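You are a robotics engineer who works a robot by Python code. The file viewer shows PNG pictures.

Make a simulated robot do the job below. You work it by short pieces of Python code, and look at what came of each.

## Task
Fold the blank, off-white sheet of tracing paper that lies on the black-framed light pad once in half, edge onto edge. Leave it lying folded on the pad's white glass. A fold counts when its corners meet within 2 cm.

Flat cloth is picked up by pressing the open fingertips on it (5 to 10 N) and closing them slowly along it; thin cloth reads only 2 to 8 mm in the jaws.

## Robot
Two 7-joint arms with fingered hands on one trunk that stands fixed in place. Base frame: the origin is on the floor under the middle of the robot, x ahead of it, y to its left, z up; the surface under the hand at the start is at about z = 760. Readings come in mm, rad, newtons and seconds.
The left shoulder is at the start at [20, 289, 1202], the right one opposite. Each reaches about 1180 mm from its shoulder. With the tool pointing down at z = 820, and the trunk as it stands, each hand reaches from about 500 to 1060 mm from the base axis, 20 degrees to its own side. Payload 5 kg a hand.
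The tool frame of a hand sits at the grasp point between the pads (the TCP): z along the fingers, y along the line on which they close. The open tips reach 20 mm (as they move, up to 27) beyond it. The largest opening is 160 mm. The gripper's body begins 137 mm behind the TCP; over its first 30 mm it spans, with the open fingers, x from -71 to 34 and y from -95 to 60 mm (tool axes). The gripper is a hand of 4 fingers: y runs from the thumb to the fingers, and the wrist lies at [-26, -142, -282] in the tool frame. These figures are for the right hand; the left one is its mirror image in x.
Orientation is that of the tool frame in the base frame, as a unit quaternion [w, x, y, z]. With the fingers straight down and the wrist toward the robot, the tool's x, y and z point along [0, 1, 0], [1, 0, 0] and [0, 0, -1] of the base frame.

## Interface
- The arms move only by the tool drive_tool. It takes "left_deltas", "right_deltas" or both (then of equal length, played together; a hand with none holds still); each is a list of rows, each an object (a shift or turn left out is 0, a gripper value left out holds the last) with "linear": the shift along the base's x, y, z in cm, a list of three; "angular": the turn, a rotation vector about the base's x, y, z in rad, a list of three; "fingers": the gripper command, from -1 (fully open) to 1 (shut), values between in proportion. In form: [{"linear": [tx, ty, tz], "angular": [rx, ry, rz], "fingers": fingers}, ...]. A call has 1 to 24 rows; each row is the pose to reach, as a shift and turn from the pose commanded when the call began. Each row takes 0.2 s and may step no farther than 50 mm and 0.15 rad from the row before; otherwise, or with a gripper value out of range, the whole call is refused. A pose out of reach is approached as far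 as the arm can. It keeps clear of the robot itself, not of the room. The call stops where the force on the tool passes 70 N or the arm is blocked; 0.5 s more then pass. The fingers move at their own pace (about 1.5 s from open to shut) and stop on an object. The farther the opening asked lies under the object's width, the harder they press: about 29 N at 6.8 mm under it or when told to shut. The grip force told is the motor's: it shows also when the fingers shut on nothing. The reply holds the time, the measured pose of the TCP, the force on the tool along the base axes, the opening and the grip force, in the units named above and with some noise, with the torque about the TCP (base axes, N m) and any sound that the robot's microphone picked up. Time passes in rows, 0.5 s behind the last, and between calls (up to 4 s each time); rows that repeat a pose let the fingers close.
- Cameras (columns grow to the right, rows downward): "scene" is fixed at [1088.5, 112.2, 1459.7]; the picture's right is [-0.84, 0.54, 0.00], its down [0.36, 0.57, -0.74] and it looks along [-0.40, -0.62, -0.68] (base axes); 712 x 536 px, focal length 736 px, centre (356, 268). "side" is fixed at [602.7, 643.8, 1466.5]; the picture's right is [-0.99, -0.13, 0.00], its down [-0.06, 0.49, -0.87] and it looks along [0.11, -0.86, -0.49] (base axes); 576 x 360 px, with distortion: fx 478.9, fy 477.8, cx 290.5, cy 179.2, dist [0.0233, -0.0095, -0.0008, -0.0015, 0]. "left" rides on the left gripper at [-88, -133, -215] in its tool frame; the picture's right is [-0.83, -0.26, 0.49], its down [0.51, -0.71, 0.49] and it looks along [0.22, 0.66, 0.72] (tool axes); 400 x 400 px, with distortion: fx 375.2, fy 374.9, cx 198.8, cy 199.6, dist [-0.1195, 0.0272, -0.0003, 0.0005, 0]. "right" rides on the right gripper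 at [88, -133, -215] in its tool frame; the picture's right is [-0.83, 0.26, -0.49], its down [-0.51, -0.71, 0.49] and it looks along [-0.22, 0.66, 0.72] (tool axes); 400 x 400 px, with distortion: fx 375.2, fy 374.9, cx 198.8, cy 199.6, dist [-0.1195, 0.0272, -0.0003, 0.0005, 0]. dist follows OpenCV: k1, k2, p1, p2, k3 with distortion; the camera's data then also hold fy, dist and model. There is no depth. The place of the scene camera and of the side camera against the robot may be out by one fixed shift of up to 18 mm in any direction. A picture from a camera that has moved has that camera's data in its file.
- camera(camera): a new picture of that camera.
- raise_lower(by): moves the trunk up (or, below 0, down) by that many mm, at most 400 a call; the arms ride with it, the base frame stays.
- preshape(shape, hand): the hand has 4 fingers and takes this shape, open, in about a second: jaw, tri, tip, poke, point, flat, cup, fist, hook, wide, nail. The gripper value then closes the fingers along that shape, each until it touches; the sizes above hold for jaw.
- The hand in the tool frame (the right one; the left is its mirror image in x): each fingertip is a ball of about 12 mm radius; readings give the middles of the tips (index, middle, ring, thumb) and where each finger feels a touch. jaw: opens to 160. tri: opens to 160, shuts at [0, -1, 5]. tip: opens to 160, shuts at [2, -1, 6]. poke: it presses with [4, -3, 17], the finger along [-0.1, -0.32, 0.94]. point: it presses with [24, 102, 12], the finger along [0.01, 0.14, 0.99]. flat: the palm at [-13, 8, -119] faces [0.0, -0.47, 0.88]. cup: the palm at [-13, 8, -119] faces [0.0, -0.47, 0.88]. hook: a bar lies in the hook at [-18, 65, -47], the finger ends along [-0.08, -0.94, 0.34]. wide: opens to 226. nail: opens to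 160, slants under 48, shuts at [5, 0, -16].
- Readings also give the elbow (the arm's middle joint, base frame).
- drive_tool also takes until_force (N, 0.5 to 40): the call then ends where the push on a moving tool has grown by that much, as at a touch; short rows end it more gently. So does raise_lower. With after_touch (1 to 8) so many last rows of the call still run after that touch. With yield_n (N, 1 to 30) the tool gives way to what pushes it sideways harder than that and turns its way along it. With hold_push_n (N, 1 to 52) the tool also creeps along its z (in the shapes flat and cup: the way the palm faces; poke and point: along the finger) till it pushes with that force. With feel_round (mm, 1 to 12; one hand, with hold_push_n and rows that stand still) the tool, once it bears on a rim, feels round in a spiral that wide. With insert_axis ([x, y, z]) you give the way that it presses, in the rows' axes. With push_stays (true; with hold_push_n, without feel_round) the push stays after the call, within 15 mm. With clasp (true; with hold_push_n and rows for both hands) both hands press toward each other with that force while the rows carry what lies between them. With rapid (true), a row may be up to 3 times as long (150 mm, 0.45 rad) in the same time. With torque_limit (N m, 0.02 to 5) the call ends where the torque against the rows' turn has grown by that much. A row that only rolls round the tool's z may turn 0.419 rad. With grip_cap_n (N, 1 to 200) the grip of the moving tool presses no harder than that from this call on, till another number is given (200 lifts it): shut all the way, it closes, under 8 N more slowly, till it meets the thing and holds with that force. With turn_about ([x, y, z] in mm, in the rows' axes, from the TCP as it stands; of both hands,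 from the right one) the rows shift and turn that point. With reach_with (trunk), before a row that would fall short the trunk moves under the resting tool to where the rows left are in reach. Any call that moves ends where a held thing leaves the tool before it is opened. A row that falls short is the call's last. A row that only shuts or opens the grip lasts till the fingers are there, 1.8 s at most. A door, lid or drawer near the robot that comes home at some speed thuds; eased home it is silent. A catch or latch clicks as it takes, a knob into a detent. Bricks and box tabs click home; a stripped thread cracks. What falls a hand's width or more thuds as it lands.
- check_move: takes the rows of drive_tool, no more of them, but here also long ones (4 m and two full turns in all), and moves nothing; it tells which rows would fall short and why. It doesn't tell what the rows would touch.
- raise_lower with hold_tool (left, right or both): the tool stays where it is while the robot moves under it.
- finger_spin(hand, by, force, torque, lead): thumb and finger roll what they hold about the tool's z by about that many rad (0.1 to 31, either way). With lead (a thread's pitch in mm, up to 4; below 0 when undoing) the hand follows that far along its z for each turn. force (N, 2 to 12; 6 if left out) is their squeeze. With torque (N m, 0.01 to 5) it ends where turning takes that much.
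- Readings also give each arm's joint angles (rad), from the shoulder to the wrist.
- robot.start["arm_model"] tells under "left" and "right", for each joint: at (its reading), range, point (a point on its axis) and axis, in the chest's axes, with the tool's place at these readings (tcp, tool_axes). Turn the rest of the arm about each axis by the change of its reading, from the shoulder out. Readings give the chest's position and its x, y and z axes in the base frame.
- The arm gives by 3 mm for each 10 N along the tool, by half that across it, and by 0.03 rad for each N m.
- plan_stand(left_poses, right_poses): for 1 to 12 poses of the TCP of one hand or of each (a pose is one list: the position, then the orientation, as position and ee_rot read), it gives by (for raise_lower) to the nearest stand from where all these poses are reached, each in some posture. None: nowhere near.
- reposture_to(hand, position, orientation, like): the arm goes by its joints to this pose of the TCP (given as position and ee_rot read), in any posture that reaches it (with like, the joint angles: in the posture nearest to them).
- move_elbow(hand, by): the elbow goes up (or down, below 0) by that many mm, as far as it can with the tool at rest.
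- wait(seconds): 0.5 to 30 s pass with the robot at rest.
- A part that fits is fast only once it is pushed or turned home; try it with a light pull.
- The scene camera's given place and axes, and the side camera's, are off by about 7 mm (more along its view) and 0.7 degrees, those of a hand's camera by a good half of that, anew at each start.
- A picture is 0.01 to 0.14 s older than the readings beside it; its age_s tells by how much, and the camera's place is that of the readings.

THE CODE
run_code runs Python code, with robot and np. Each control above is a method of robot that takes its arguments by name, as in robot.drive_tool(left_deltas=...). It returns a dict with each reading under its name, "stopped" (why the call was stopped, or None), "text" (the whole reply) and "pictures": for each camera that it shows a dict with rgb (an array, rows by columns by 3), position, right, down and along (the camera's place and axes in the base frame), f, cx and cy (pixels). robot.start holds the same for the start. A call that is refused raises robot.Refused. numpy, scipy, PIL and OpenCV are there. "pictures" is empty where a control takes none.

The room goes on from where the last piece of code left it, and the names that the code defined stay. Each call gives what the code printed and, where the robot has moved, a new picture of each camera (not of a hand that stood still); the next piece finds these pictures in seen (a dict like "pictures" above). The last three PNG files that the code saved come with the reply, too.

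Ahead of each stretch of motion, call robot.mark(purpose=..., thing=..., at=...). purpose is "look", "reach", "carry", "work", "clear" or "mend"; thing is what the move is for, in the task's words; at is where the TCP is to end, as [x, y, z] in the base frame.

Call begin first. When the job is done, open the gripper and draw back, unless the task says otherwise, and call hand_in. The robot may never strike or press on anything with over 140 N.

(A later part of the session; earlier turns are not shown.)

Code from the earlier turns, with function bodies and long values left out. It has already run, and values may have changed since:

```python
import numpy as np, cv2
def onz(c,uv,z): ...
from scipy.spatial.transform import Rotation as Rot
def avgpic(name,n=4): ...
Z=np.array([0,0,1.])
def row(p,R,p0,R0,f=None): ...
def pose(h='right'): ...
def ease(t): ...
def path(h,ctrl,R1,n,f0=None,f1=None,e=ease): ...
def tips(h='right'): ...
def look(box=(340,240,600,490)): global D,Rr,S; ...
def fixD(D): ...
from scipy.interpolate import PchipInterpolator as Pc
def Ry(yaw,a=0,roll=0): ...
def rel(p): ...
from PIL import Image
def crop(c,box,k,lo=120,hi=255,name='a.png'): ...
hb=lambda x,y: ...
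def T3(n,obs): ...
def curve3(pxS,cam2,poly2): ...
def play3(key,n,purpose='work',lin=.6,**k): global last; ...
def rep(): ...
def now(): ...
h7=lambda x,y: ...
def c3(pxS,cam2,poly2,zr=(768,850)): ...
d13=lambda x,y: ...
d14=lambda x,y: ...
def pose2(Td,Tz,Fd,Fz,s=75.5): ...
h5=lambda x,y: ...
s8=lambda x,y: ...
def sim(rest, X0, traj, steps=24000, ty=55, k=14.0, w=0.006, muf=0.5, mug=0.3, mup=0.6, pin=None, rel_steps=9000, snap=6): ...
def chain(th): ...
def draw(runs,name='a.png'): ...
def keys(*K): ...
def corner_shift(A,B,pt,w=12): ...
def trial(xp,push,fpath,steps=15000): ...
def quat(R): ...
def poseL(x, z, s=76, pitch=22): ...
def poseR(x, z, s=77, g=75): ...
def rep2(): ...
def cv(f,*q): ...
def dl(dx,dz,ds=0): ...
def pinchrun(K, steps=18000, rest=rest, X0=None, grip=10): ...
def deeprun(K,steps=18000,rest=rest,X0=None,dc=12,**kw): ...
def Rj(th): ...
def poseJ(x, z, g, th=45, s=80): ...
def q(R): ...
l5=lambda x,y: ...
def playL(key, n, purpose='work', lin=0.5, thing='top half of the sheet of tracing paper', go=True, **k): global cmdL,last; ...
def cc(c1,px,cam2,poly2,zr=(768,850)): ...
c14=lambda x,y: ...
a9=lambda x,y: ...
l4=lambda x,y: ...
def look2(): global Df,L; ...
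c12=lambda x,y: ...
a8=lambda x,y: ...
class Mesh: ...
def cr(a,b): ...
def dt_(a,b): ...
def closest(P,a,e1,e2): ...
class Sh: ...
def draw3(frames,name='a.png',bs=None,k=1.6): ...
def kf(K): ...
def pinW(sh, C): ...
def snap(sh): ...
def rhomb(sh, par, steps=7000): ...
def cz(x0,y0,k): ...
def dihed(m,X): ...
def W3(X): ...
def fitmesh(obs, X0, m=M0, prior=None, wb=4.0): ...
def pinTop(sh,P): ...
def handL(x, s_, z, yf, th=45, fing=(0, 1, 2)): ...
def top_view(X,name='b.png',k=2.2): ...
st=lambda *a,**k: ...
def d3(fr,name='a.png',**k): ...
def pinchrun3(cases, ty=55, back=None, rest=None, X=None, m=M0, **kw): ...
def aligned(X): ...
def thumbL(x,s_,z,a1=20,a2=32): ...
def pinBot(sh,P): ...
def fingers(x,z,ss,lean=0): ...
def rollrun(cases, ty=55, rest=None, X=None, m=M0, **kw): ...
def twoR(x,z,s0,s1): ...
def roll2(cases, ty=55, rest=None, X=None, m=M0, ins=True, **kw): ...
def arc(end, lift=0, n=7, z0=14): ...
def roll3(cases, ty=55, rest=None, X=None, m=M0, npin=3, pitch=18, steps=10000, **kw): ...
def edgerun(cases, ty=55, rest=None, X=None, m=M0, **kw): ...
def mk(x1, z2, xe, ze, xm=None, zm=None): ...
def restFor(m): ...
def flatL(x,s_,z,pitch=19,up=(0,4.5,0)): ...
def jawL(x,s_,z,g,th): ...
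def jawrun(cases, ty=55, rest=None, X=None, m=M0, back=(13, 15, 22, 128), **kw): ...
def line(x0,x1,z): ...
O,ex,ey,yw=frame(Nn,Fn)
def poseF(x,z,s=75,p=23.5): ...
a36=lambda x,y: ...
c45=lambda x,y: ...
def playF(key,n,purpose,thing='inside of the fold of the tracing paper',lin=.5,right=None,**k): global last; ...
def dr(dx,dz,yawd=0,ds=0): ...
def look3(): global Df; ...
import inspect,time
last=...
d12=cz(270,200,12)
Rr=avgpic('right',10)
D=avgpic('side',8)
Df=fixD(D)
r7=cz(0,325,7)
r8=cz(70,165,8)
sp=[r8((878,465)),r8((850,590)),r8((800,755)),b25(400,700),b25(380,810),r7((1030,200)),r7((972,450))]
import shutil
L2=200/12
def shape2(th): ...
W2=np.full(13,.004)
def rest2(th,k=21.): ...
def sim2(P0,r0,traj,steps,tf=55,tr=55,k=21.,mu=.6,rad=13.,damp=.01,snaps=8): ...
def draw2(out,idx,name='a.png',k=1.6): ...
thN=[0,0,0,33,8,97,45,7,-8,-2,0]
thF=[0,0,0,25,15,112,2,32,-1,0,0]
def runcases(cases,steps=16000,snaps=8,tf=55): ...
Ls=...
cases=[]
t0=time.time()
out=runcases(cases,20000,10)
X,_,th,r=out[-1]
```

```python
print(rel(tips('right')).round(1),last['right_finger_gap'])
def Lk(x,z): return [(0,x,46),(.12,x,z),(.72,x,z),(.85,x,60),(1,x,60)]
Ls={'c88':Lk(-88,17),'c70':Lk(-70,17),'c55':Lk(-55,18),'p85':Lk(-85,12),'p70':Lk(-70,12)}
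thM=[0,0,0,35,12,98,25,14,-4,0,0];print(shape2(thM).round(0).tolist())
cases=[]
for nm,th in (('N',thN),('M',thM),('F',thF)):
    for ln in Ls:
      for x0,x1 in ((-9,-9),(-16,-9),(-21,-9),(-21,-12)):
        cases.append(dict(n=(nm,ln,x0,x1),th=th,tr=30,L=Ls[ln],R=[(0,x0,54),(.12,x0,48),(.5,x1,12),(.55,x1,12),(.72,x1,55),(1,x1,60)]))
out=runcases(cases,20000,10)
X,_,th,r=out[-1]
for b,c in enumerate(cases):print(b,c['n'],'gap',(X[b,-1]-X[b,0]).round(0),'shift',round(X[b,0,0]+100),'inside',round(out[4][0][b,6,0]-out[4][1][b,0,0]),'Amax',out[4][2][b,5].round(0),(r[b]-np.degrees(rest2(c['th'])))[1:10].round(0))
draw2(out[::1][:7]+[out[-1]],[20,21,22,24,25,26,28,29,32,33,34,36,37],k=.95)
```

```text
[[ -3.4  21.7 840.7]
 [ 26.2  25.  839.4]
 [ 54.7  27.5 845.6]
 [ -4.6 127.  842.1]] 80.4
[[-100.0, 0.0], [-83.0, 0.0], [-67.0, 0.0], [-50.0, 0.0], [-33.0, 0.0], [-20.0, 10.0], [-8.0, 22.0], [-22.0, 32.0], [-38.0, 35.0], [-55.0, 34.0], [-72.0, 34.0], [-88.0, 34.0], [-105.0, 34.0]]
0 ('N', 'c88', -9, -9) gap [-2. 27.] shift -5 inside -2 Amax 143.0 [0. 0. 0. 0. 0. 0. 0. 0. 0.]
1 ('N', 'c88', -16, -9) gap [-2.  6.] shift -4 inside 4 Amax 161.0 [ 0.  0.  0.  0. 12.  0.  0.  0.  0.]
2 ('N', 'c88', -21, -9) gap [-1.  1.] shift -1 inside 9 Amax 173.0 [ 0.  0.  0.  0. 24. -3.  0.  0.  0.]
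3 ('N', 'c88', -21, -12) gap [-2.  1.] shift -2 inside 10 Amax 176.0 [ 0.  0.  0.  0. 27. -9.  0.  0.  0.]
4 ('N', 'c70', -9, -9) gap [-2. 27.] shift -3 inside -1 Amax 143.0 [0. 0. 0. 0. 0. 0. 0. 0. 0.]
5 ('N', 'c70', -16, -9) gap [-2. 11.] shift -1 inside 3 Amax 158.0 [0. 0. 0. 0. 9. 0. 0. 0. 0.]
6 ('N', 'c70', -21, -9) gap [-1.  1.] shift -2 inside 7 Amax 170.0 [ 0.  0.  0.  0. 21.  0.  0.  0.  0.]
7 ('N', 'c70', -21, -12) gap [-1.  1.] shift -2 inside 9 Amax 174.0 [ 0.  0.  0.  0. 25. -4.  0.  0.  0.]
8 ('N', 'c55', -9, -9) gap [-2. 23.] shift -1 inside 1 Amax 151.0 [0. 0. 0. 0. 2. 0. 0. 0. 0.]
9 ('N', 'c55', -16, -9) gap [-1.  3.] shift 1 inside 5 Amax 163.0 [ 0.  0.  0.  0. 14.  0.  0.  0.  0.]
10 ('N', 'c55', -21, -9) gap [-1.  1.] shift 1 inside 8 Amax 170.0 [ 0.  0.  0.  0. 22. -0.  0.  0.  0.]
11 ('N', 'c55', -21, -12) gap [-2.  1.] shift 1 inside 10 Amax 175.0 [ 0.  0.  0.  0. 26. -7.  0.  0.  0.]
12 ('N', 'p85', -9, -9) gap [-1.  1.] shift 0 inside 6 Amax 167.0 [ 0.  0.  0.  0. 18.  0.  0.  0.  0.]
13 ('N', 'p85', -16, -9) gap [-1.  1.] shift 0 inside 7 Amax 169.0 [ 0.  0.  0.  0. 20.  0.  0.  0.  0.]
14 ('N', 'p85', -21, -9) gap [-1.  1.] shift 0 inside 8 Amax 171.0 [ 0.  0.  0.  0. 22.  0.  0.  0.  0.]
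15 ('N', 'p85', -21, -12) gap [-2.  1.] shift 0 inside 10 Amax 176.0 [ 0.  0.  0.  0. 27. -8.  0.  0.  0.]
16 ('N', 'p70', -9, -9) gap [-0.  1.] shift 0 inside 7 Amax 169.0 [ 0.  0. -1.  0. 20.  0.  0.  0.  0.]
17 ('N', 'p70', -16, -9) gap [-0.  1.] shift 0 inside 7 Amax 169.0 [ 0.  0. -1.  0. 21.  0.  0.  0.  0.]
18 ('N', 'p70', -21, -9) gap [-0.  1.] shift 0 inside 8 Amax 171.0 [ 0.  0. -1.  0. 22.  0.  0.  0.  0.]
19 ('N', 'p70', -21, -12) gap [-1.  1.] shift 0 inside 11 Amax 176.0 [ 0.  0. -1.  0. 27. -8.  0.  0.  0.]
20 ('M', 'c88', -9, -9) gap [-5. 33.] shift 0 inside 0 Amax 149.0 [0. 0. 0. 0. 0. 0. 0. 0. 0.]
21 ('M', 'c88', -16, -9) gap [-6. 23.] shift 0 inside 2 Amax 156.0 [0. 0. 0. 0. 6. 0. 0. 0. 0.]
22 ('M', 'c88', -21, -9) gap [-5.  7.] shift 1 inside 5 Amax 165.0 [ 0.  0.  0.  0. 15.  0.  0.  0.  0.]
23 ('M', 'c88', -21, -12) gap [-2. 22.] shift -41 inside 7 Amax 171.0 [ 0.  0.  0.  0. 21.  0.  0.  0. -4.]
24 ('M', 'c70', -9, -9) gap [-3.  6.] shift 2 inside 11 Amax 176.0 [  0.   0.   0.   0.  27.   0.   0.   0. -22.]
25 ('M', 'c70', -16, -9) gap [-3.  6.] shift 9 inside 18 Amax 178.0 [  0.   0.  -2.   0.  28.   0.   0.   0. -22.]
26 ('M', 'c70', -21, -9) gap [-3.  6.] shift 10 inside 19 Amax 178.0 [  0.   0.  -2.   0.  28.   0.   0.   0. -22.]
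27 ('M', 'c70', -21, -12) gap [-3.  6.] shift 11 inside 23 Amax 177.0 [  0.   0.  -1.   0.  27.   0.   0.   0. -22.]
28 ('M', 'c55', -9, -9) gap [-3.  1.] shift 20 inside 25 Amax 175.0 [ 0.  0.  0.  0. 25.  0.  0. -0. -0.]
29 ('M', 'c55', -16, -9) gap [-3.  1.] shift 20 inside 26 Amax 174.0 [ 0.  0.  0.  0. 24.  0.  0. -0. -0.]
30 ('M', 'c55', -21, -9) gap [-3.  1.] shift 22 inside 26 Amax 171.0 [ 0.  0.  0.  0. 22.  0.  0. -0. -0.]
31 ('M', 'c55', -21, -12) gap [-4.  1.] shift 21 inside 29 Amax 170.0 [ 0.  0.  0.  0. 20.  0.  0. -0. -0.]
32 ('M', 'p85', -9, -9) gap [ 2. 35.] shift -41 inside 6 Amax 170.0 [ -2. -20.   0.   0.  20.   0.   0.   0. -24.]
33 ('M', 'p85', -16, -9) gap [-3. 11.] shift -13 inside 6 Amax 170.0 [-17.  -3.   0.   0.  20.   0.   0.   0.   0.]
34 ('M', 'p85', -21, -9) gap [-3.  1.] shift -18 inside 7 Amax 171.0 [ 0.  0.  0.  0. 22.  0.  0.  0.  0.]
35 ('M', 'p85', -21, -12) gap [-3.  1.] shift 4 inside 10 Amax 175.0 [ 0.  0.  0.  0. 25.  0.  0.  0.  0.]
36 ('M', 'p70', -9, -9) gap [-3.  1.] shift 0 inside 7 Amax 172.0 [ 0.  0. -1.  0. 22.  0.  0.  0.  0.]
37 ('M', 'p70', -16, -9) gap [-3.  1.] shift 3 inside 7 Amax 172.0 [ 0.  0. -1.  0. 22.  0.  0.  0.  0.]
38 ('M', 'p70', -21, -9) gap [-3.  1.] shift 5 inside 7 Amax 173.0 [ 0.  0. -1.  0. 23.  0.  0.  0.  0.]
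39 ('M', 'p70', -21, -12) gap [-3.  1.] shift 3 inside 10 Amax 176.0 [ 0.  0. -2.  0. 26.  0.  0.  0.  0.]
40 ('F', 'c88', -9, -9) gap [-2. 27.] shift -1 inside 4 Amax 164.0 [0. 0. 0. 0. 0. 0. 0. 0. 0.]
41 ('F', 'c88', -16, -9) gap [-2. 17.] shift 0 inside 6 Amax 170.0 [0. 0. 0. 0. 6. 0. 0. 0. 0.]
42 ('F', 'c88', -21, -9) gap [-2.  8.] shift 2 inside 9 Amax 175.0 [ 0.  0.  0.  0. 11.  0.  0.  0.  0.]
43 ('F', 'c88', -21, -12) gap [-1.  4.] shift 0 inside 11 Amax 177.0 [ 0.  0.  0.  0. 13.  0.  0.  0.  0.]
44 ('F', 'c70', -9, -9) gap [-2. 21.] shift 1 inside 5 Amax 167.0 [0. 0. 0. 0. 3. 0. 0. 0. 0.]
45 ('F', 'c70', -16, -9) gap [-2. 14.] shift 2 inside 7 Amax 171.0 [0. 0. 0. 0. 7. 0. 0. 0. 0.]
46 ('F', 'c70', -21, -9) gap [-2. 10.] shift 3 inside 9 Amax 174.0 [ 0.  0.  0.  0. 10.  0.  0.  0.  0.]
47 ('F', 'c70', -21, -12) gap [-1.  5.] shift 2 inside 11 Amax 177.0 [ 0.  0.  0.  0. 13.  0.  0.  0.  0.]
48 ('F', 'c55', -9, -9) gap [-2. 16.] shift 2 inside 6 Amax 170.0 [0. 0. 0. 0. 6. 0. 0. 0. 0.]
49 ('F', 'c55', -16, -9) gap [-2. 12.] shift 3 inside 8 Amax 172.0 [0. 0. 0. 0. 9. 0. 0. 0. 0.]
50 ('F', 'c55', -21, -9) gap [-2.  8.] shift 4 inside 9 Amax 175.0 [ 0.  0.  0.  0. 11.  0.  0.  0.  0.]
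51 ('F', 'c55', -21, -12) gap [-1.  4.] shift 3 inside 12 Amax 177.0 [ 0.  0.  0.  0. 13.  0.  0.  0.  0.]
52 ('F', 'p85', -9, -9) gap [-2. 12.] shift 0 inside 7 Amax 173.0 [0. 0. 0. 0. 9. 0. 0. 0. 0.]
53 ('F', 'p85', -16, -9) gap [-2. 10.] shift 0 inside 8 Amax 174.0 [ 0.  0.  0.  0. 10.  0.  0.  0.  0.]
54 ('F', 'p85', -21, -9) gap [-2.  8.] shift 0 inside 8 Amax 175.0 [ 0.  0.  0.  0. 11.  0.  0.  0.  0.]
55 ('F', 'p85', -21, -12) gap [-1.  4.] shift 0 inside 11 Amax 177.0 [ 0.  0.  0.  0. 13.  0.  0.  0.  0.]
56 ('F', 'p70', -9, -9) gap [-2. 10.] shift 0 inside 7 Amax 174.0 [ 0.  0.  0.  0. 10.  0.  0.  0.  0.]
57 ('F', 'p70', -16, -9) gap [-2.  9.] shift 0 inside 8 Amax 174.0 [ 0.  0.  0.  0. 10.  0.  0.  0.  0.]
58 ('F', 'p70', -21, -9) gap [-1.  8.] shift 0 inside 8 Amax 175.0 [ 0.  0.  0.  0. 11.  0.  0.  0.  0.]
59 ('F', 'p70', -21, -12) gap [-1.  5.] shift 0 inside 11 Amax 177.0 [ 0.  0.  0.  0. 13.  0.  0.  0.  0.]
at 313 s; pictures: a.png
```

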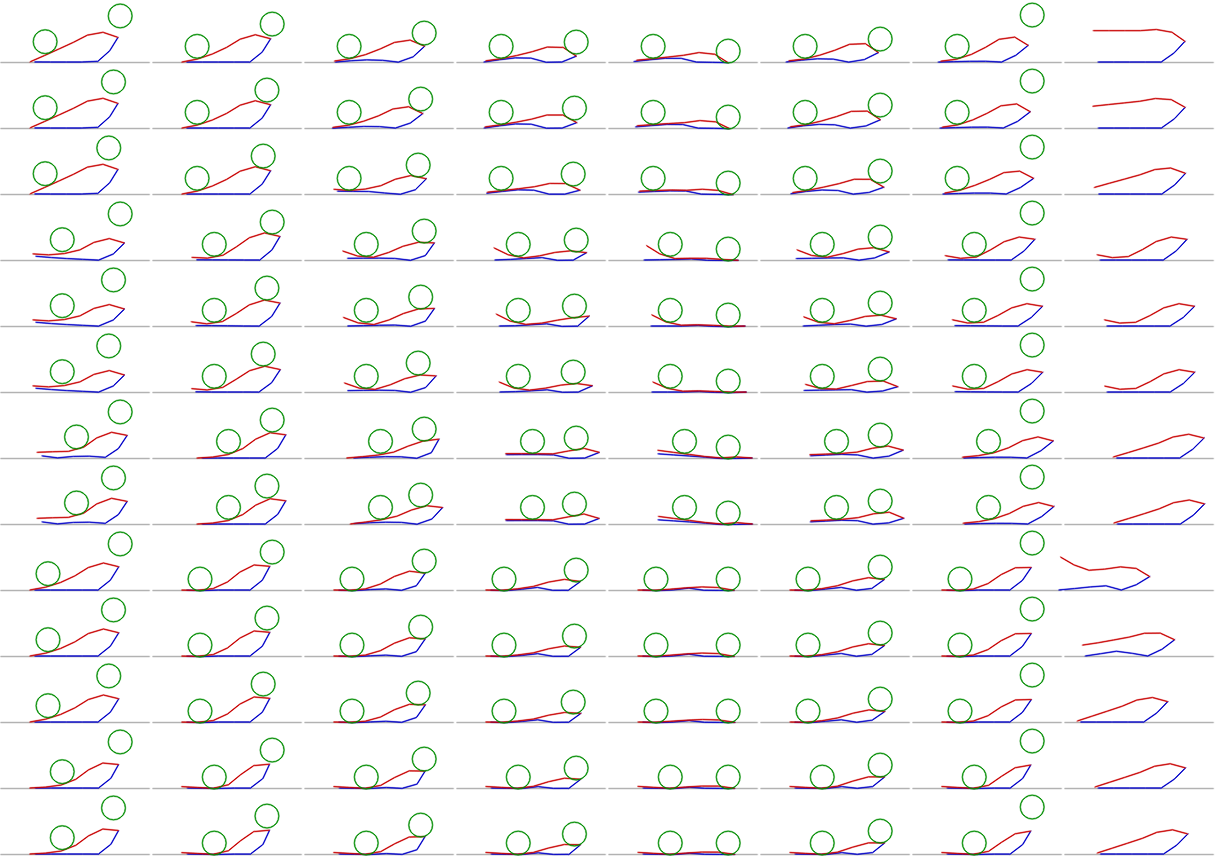

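```python
T3('far spine',[(Rr,r7((972,450))),(Df,d12((590,176)))])
T3('far B',[(Rr,r7((715,316))),(Df,d12((690,180)))])
T3('far top',[(Rr,r7((-3,130))),(Df,d12((975,338)))])
T3('near top',[(Rr,r8((98,68))),(Df,d12((557,722)))])
T3('near spine',[(Rr,r8((878,465))),(Df,d12((128,545)))])
print(cc(Rr,sp,Df,[d12(q) for q in [(128,535),(200,495),(300,420),(380,350),(450,285),(520,220),(590,176)]]).round(1))
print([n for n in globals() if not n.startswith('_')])
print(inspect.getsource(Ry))
crop(D,(275,205,355,275),13,190,255,'c.png')
```

```text
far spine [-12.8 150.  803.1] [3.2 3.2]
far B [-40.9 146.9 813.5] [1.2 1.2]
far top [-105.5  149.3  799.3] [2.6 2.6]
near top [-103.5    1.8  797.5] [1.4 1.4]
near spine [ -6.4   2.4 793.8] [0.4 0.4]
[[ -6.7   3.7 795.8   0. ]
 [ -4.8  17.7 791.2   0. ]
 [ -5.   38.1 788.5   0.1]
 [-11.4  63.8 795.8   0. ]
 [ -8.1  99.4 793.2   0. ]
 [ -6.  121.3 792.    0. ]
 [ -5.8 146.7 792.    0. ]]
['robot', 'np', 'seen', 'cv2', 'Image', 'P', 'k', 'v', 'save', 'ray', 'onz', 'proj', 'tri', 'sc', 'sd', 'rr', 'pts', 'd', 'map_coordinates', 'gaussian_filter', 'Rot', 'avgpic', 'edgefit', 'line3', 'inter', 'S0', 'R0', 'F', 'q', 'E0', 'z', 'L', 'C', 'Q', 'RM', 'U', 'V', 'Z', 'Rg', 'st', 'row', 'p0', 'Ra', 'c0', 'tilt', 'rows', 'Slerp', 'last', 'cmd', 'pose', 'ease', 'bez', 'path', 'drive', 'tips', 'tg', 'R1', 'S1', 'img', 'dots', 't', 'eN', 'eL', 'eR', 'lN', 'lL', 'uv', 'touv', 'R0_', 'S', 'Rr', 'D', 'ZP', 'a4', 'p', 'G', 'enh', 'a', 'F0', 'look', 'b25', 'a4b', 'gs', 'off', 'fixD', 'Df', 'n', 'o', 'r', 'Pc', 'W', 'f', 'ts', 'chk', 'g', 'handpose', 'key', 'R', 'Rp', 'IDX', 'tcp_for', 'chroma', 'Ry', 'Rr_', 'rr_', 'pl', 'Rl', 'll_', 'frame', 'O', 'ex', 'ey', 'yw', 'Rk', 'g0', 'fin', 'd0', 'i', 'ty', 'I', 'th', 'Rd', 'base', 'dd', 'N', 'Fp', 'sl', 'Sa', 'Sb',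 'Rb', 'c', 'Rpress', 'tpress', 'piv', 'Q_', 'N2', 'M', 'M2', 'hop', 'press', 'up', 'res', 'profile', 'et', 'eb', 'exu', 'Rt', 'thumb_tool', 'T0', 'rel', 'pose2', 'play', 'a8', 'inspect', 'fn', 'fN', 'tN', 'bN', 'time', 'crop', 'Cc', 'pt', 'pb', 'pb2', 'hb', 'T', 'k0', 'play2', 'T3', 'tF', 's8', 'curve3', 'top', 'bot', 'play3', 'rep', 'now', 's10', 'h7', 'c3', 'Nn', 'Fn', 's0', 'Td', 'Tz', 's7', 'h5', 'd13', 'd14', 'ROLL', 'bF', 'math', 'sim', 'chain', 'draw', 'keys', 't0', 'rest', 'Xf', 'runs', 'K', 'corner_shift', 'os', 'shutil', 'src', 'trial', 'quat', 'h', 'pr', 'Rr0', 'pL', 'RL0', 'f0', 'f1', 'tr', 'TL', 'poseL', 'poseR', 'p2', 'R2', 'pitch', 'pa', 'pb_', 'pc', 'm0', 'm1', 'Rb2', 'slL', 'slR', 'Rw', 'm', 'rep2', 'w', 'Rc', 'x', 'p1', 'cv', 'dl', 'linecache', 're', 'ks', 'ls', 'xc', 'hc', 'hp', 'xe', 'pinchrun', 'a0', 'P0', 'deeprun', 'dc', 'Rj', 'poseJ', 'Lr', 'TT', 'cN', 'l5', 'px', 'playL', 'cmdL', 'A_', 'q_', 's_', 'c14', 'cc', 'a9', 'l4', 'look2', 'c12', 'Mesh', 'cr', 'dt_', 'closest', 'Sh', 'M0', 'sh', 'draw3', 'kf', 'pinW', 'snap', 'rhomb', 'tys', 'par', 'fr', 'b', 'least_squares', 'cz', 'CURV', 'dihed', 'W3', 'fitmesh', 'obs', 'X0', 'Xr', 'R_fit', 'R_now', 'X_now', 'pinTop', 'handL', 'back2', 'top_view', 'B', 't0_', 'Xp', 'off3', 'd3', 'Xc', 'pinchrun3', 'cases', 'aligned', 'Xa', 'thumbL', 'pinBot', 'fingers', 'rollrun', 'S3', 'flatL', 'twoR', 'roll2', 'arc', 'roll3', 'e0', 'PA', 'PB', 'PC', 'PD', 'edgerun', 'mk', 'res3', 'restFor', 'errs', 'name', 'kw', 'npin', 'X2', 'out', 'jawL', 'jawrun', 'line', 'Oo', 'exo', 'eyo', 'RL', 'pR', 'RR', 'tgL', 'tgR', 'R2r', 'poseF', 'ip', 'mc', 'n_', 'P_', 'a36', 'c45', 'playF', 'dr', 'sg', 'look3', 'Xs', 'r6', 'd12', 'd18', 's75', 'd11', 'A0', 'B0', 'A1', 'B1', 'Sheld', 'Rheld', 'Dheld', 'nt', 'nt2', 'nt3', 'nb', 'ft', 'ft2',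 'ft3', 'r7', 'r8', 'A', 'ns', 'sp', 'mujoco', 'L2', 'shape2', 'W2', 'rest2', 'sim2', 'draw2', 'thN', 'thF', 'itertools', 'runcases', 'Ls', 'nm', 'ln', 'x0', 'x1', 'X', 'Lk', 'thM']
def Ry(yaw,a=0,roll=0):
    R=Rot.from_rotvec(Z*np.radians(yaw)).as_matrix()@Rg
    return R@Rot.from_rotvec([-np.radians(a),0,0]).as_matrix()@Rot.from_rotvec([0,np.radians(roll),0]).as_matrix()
at 313 s; pictures: c.png
```

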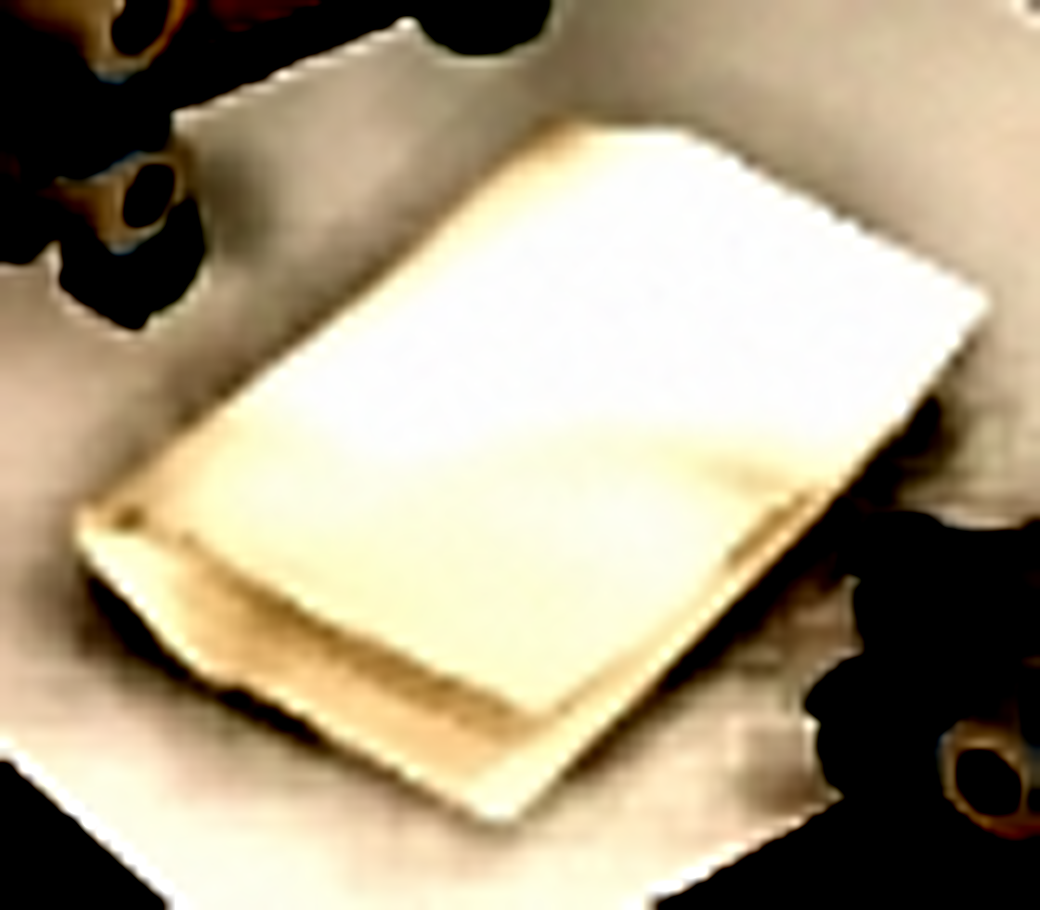

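```python
def poseI(x,z,s,g,roll=6.,skew=1.5):
    a=np.array([10.9,g/2+12.3,6.4]);b=np.array([-.3,-(g/2+13.3),4.3]);R=Ry(yw+180,0,0)
    Rt_=Rot.from_rotvec(R[:,1]*np.sign(R[:,1]@ey)*np.radians(roll)).as_matrix();R=Rt_@R
    d=R@(b-a);R=Rot.from_rotvec(Z*-(np.arctan2(d@ex,d@ey)-np.radians(skew))).as_matrix()@R
    return O+ex*x+ey*s+Z*z-R@((a+b)/2),R
for g in (6,80,112):
    p,R=poseI(-9,788,75,g);print(g,rel(p+np.array([[10.9,g/2+12.3,6.4],[-19,g/2+12.3,6.6],[-.3,-(g/2+13.3),4.3]])@R.T).round(1).tolist())
p1,R1=poseI(-19,836,75,8)
rr_=path('right',[p1+Z*4,p1],R1,14,0,.9)
print(robot.check_move(right_deltas=rr_)['text'][:300])
playF([(-128,811,76,23.5),(-106,826,76,23.5),(-82,820,76,23.5),(-75,800,76,23.5),(-74,781,76,23.5)],14,'work',thing='top half of the sheet of tracing paper',lin=.3,right=rr_)
print(last['right_finger_gap'],rel(tips('right')).round(1));look()
```

```text
6 [[-9.4, 58.3, 786.4], [18.9, 67.3, 789.3], [-8.6, 91.7, 789.6]]
80 [[-10.4, 21.9, 786.4], [19.3, 24.2, 789.3], [-7.6, 128.1, 789.6]]
112 [[-10.8, 6.0, 786.4], [18.9, 7.6, 789.3], [-7.2, 144.0, 789.6]]
every row is in reach
right fingertips at the last pose, as now bent (base frame): [[729.0, -237.0, 833.0], [750.0, -259.0, 837.0], [770.0, -279.0, 845.0], [661.0, -320.0, 837.0]]
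None 317.3 L [-1.0, -0.3, 2.3] None R [0.0, -0.7, 0.0] None
[[ -94.2  114.9  783. ]
 [ -76.8   76.7  783.3]
 [ -91.5   37.8  784.6]
 [-166.8  161.9  789.1]]
[[-18.3  57.5 834.4]
 [-17.8  92.9 838.4]]
9.5 [[-18.3  57.5 834.4]
 [  9.8  65.6 837.4]
 [ 37.8  72.4 845.5]
 [-17.8  92.9 838.4]]
at 317 s; pictures: scene, right, left, side, a.png, b.png, c.png
```

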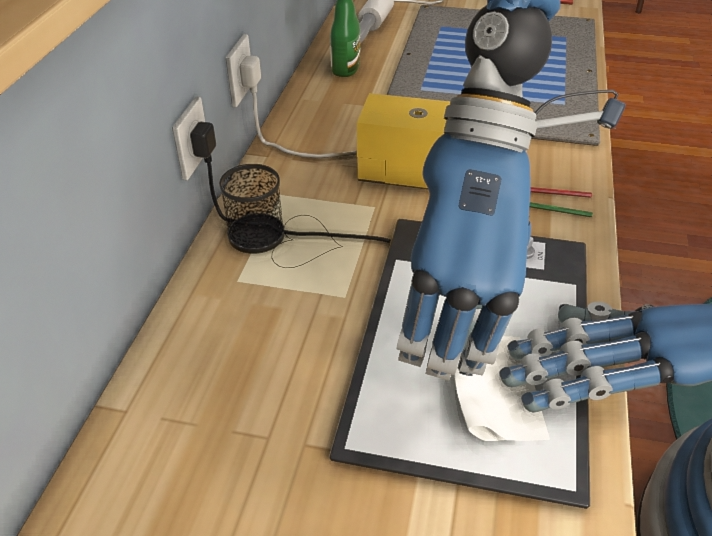

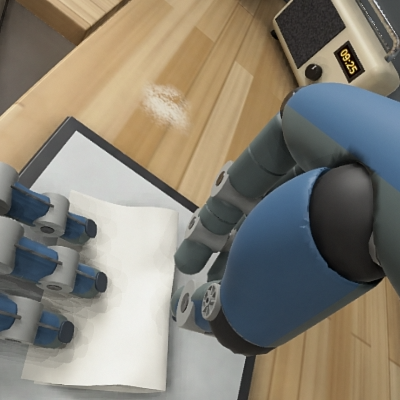

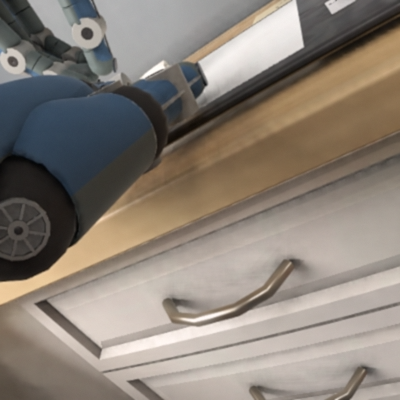

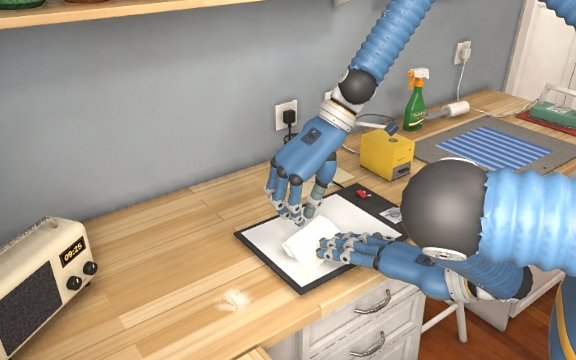

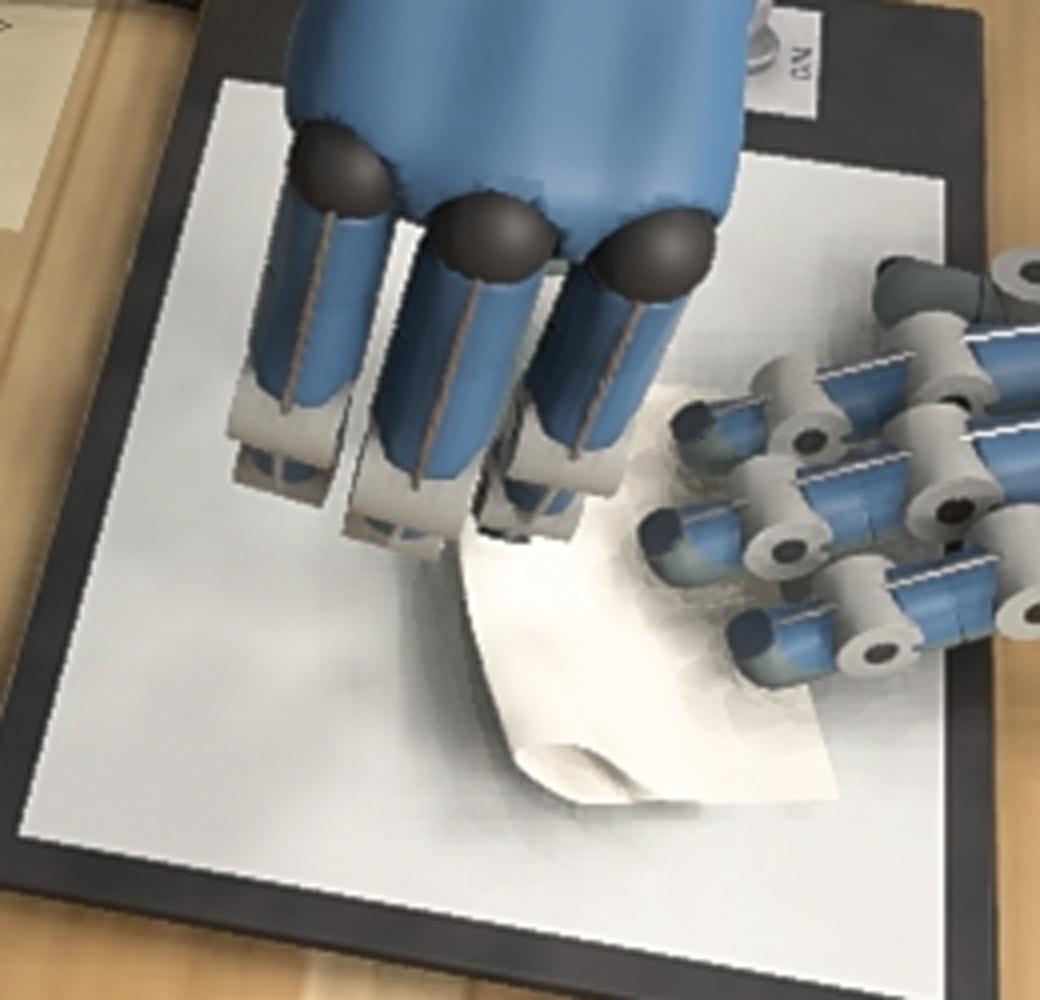

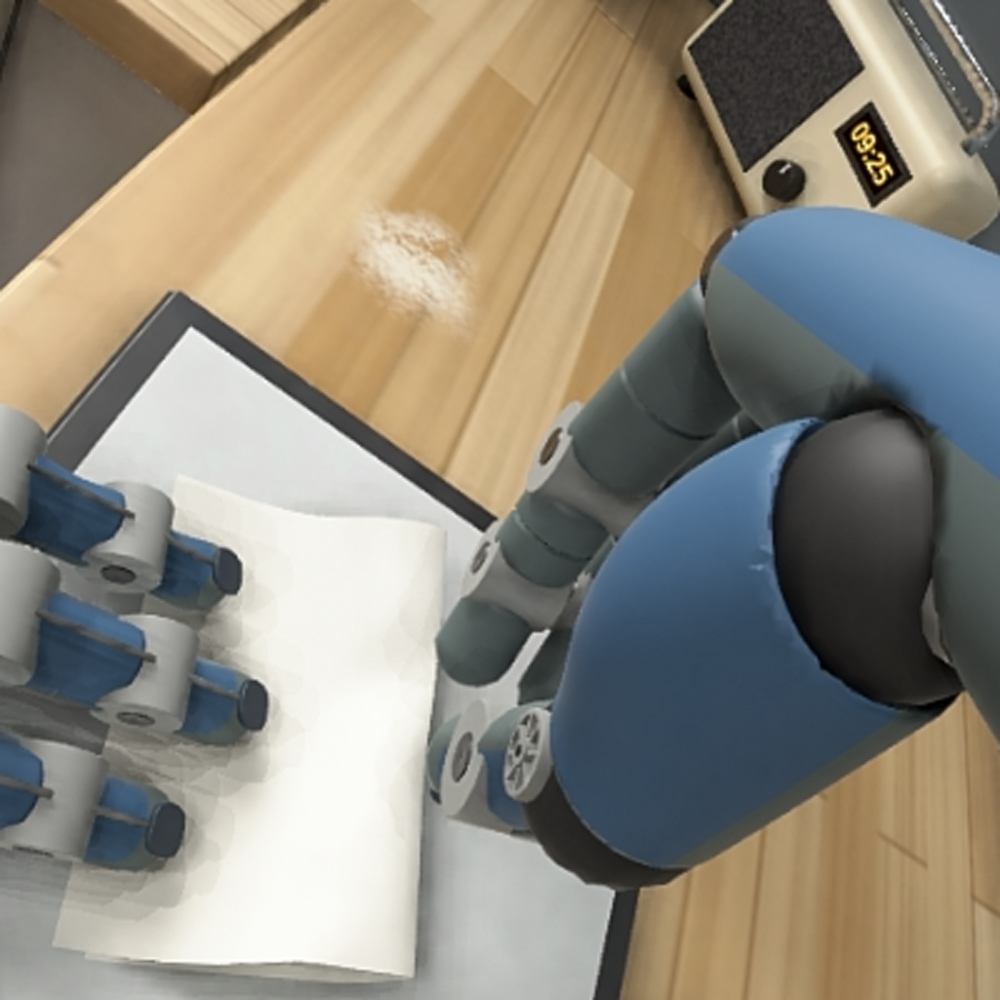

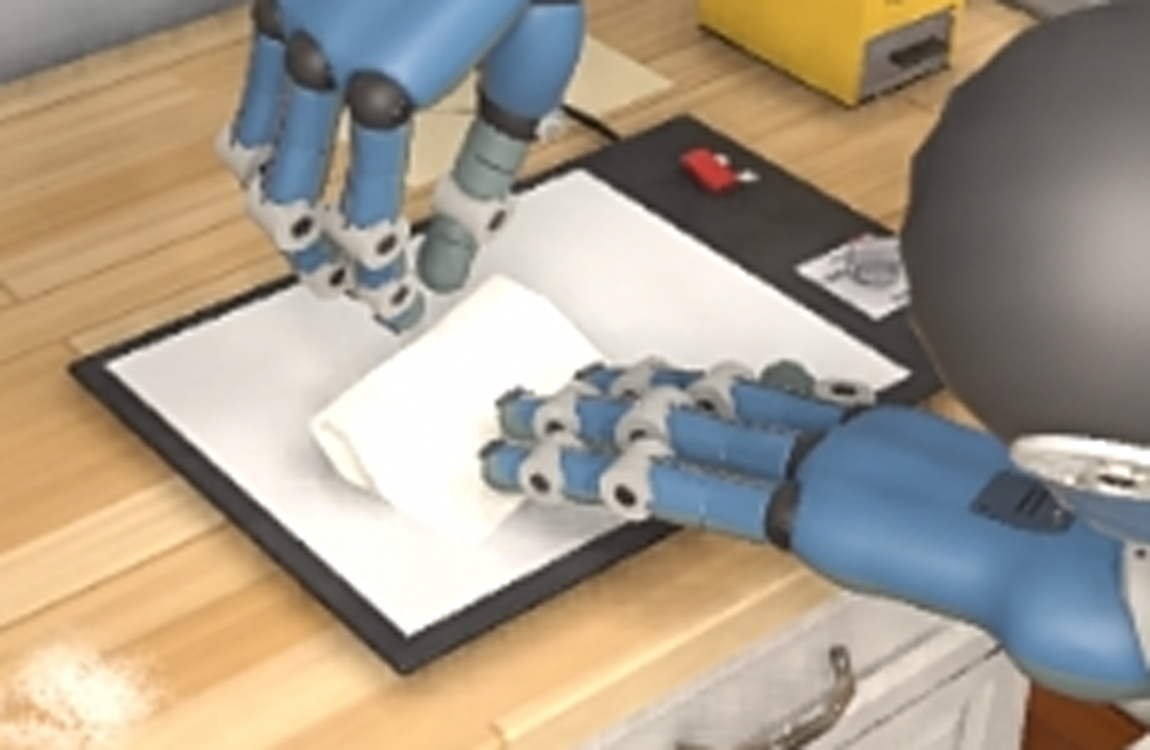

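```python
Rr=avgpic('right',8);S=avgpic('scene',8);D=avgpic('side',8);Df=fixD(D)
crop(S,(440,365,565,450),8,130,255,'a.png');crop(Rr,(10,180,190,400),4.5,150,255,'b.png');crop(D,(275,205,355,275),13,170,255,'c.png')
```

```text
at 317 s; pictures: a.png, b.png, c.png
```

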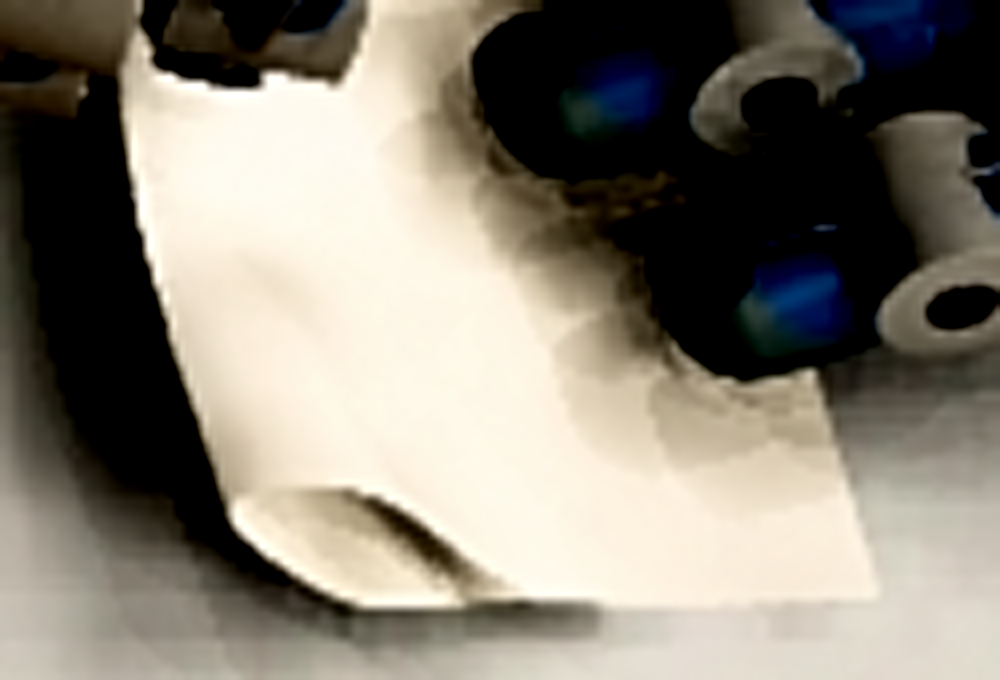

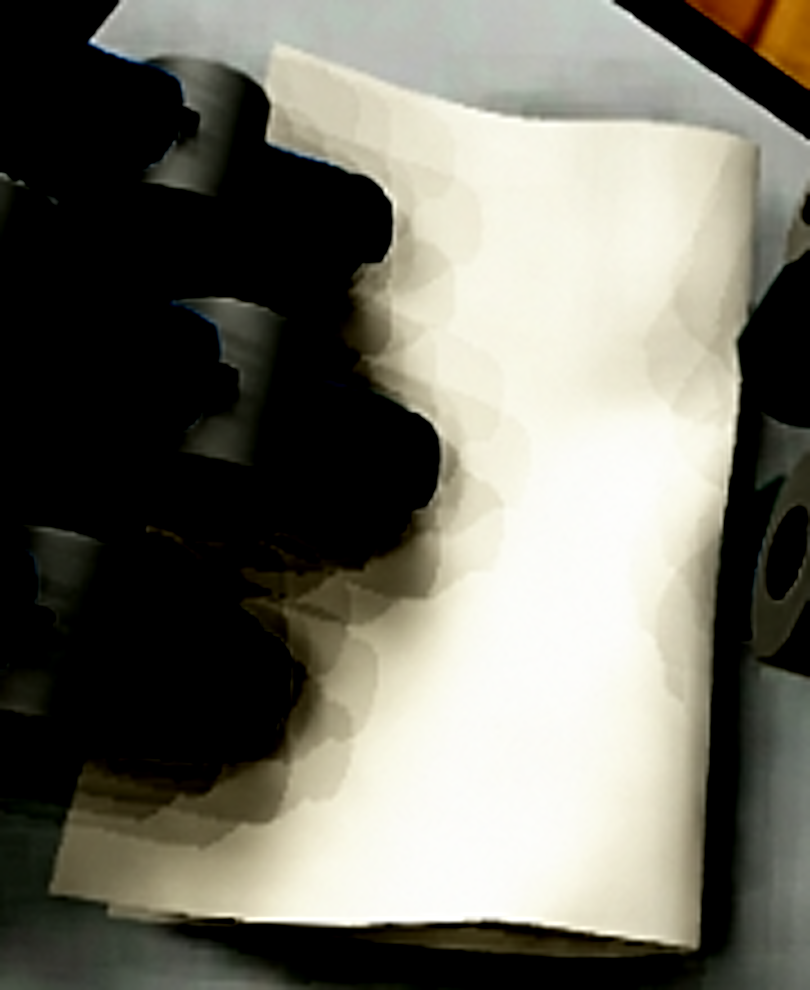

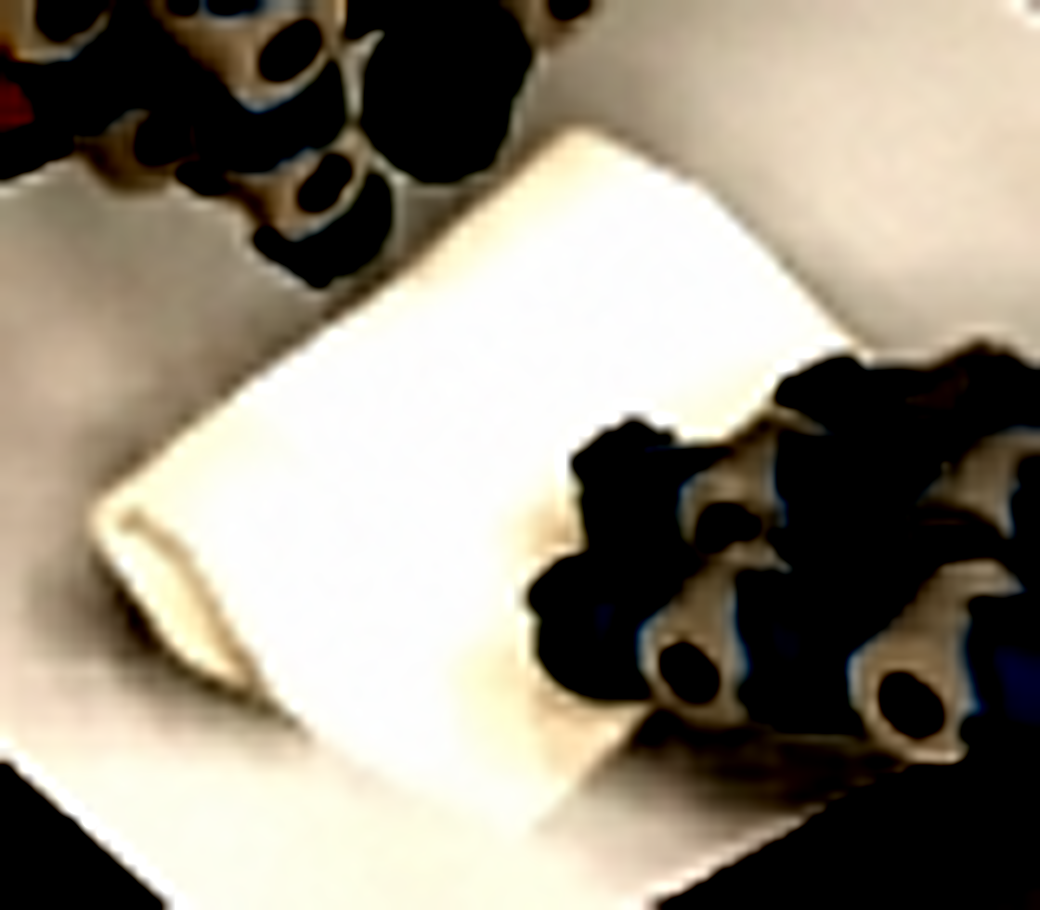

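```python
sA=cz(440,365,8);rA=cz(10,180,4.5);dA=cz(275,205,13)
T3('near spine',[(S,sA((232,515))),(Rr,rA((757,147))),(Df,dA((92,520)))])
T3('far spine',[(Rr,rA((697,947))),(Df,dA((572,128)))])
T3('near top',[(S,sA((878,597))),(Rr,rA((275,43)))])
for n,q in (('nt',(275,43)),('ft',(50,893)),('fb',(108,916))):print(n,rel(onz(Rr,rA(q),773.5)).round(1))
print(cc(Rr,[rA(q) for q in [(755,250),(742,400),(725,520),(712,680),(703,850)]],Df,[dA(q) for q in [(92,510),(200,425),(330,325),(420,255),(500,185),(572,128)]]).round(1))
print(cc(S,[sA(q) for q in [(210,450),(180,360),(150,260),(130,160),(120,80)]],Rr,[rA(q) for q in [(757,147),(755,250),(742,400),(725,520),(712,680),(703,850)]]).round(1))
print(cc(S,[sA(q) for q in [(280,490),(350,488),(400,515),(460,565),(520,595),(600,603)]],Rr,[rA(q) for q in [(757,147),(720,130),(640,120),(540,120),(480,112),(380,82),(275,43)]]).round(1))
print(rel(Rr['position']))
```

```text
near spine [-12.5   1.5 797.9] [1.  0.7 0.8]
far spine [-16.5 148.4 803.2] [0.2 0.2]
near top [-104.2    0.2  771.9] [1.9 1.9]
nt [[-102.9    2.1  773.5]]
ft [[-105.6  149.5  773.5]]
fb [[-96.9 151.4 773.5]]
[[-12.7  26.3 800.5   0. ]
 [-12.4  56.1 799.    0. ]
 [-16.5  80.5 803.    0. ]
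 [-17.2 107.9 803.8   0. ]
 [-16.  134.  802.5   0. ]]
[[-12.3  11.5 798.8   0.1]
 [-11.1  27.1 798.    0.2]
 [-10.5  45.8 796.    0.1]
 [-10.9  64.1 795.2   0.1]
 [-12.   78.7 795.2   0.1]]
[[-20.2   3.3 800.2   0. ]
 [-30.1   4.2 798.5   0.1]
 [-37.4   3.2 793.    0. ]
 [-46.6   1.6 782.8   0.1]
 [-55.7   0.9 775.8   0.1]
 [-67.3   0.8 772.8   0.1]]
[[-156.5  173.7 1045.3]]
at 317 s; pictures: none, as the robot has not moved
```

```python
def playI(key,n,purpose='work',left=None,lin=.5,go=True,setf=True,**k):
    # key rows: x,z,s,gap of the right index/thumb midpoint
    global last
    p0,R0=pose();T=rel(tips());m=(T[0]+T[3])/2;g0=last['right_finger_gap']
    key=np.array([(m[0],m[2],m[1],key[0][3] if not setf else g0)]+list(key),float);f=Pc(np.linspace(0,1,len(key)),key);rows=[]
    pa,Ra=poseI(*key[0]);dp=p0-pa;dq=Rot.from_matrix(R0@Ra.T).as_rotvec()
    for i in range(1,n+1):
        t=lin*i/n+(1-lin)*ease(i/n);q=f(t);p,R=poseI(*q)
        rows.append(row(p+dp,Rot.from_rotvec(dq).as_matrix()@R,p0,R0,1-q[3]/80 if setf else None))
    if not go:return rows
    robot.mark(purpose=purpose,thing='fold of the tracing paper',at=(p+dp).tolist())
    if left is not None:k['left_deltas']=left
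    last=robot.drive_tool(right_deltas=rows,**k);rep2()
n=12
playI([(-21,817,75,9.5),(-14,806,75,9.5),(-10,796,75,9.5),(-9,788,75,9.5)],n,setf=False,left=[dl(0,3*ease(np.clip((i-6)/4,0,1))) for i in range(1,n+1)])
look()
```

```text
None 319.9 L [0.1, -0.2, -0.1] None R [0.2, 1.3, 2.2] [[16.8, 16.7, 21.1], None, None, None]
[[ -94.7  117.6  784.6]
 [ -76.8   78.1  784.5]
 [ -91.4   39.2  786. ]
 [-166.8  163.3  790.8]]
[[ -9.9  57.8 786.5]
 [ -9.2  94.  789.5]]
at 320 s; pictures: scene, right, side, a.png, b.png, c.png
```

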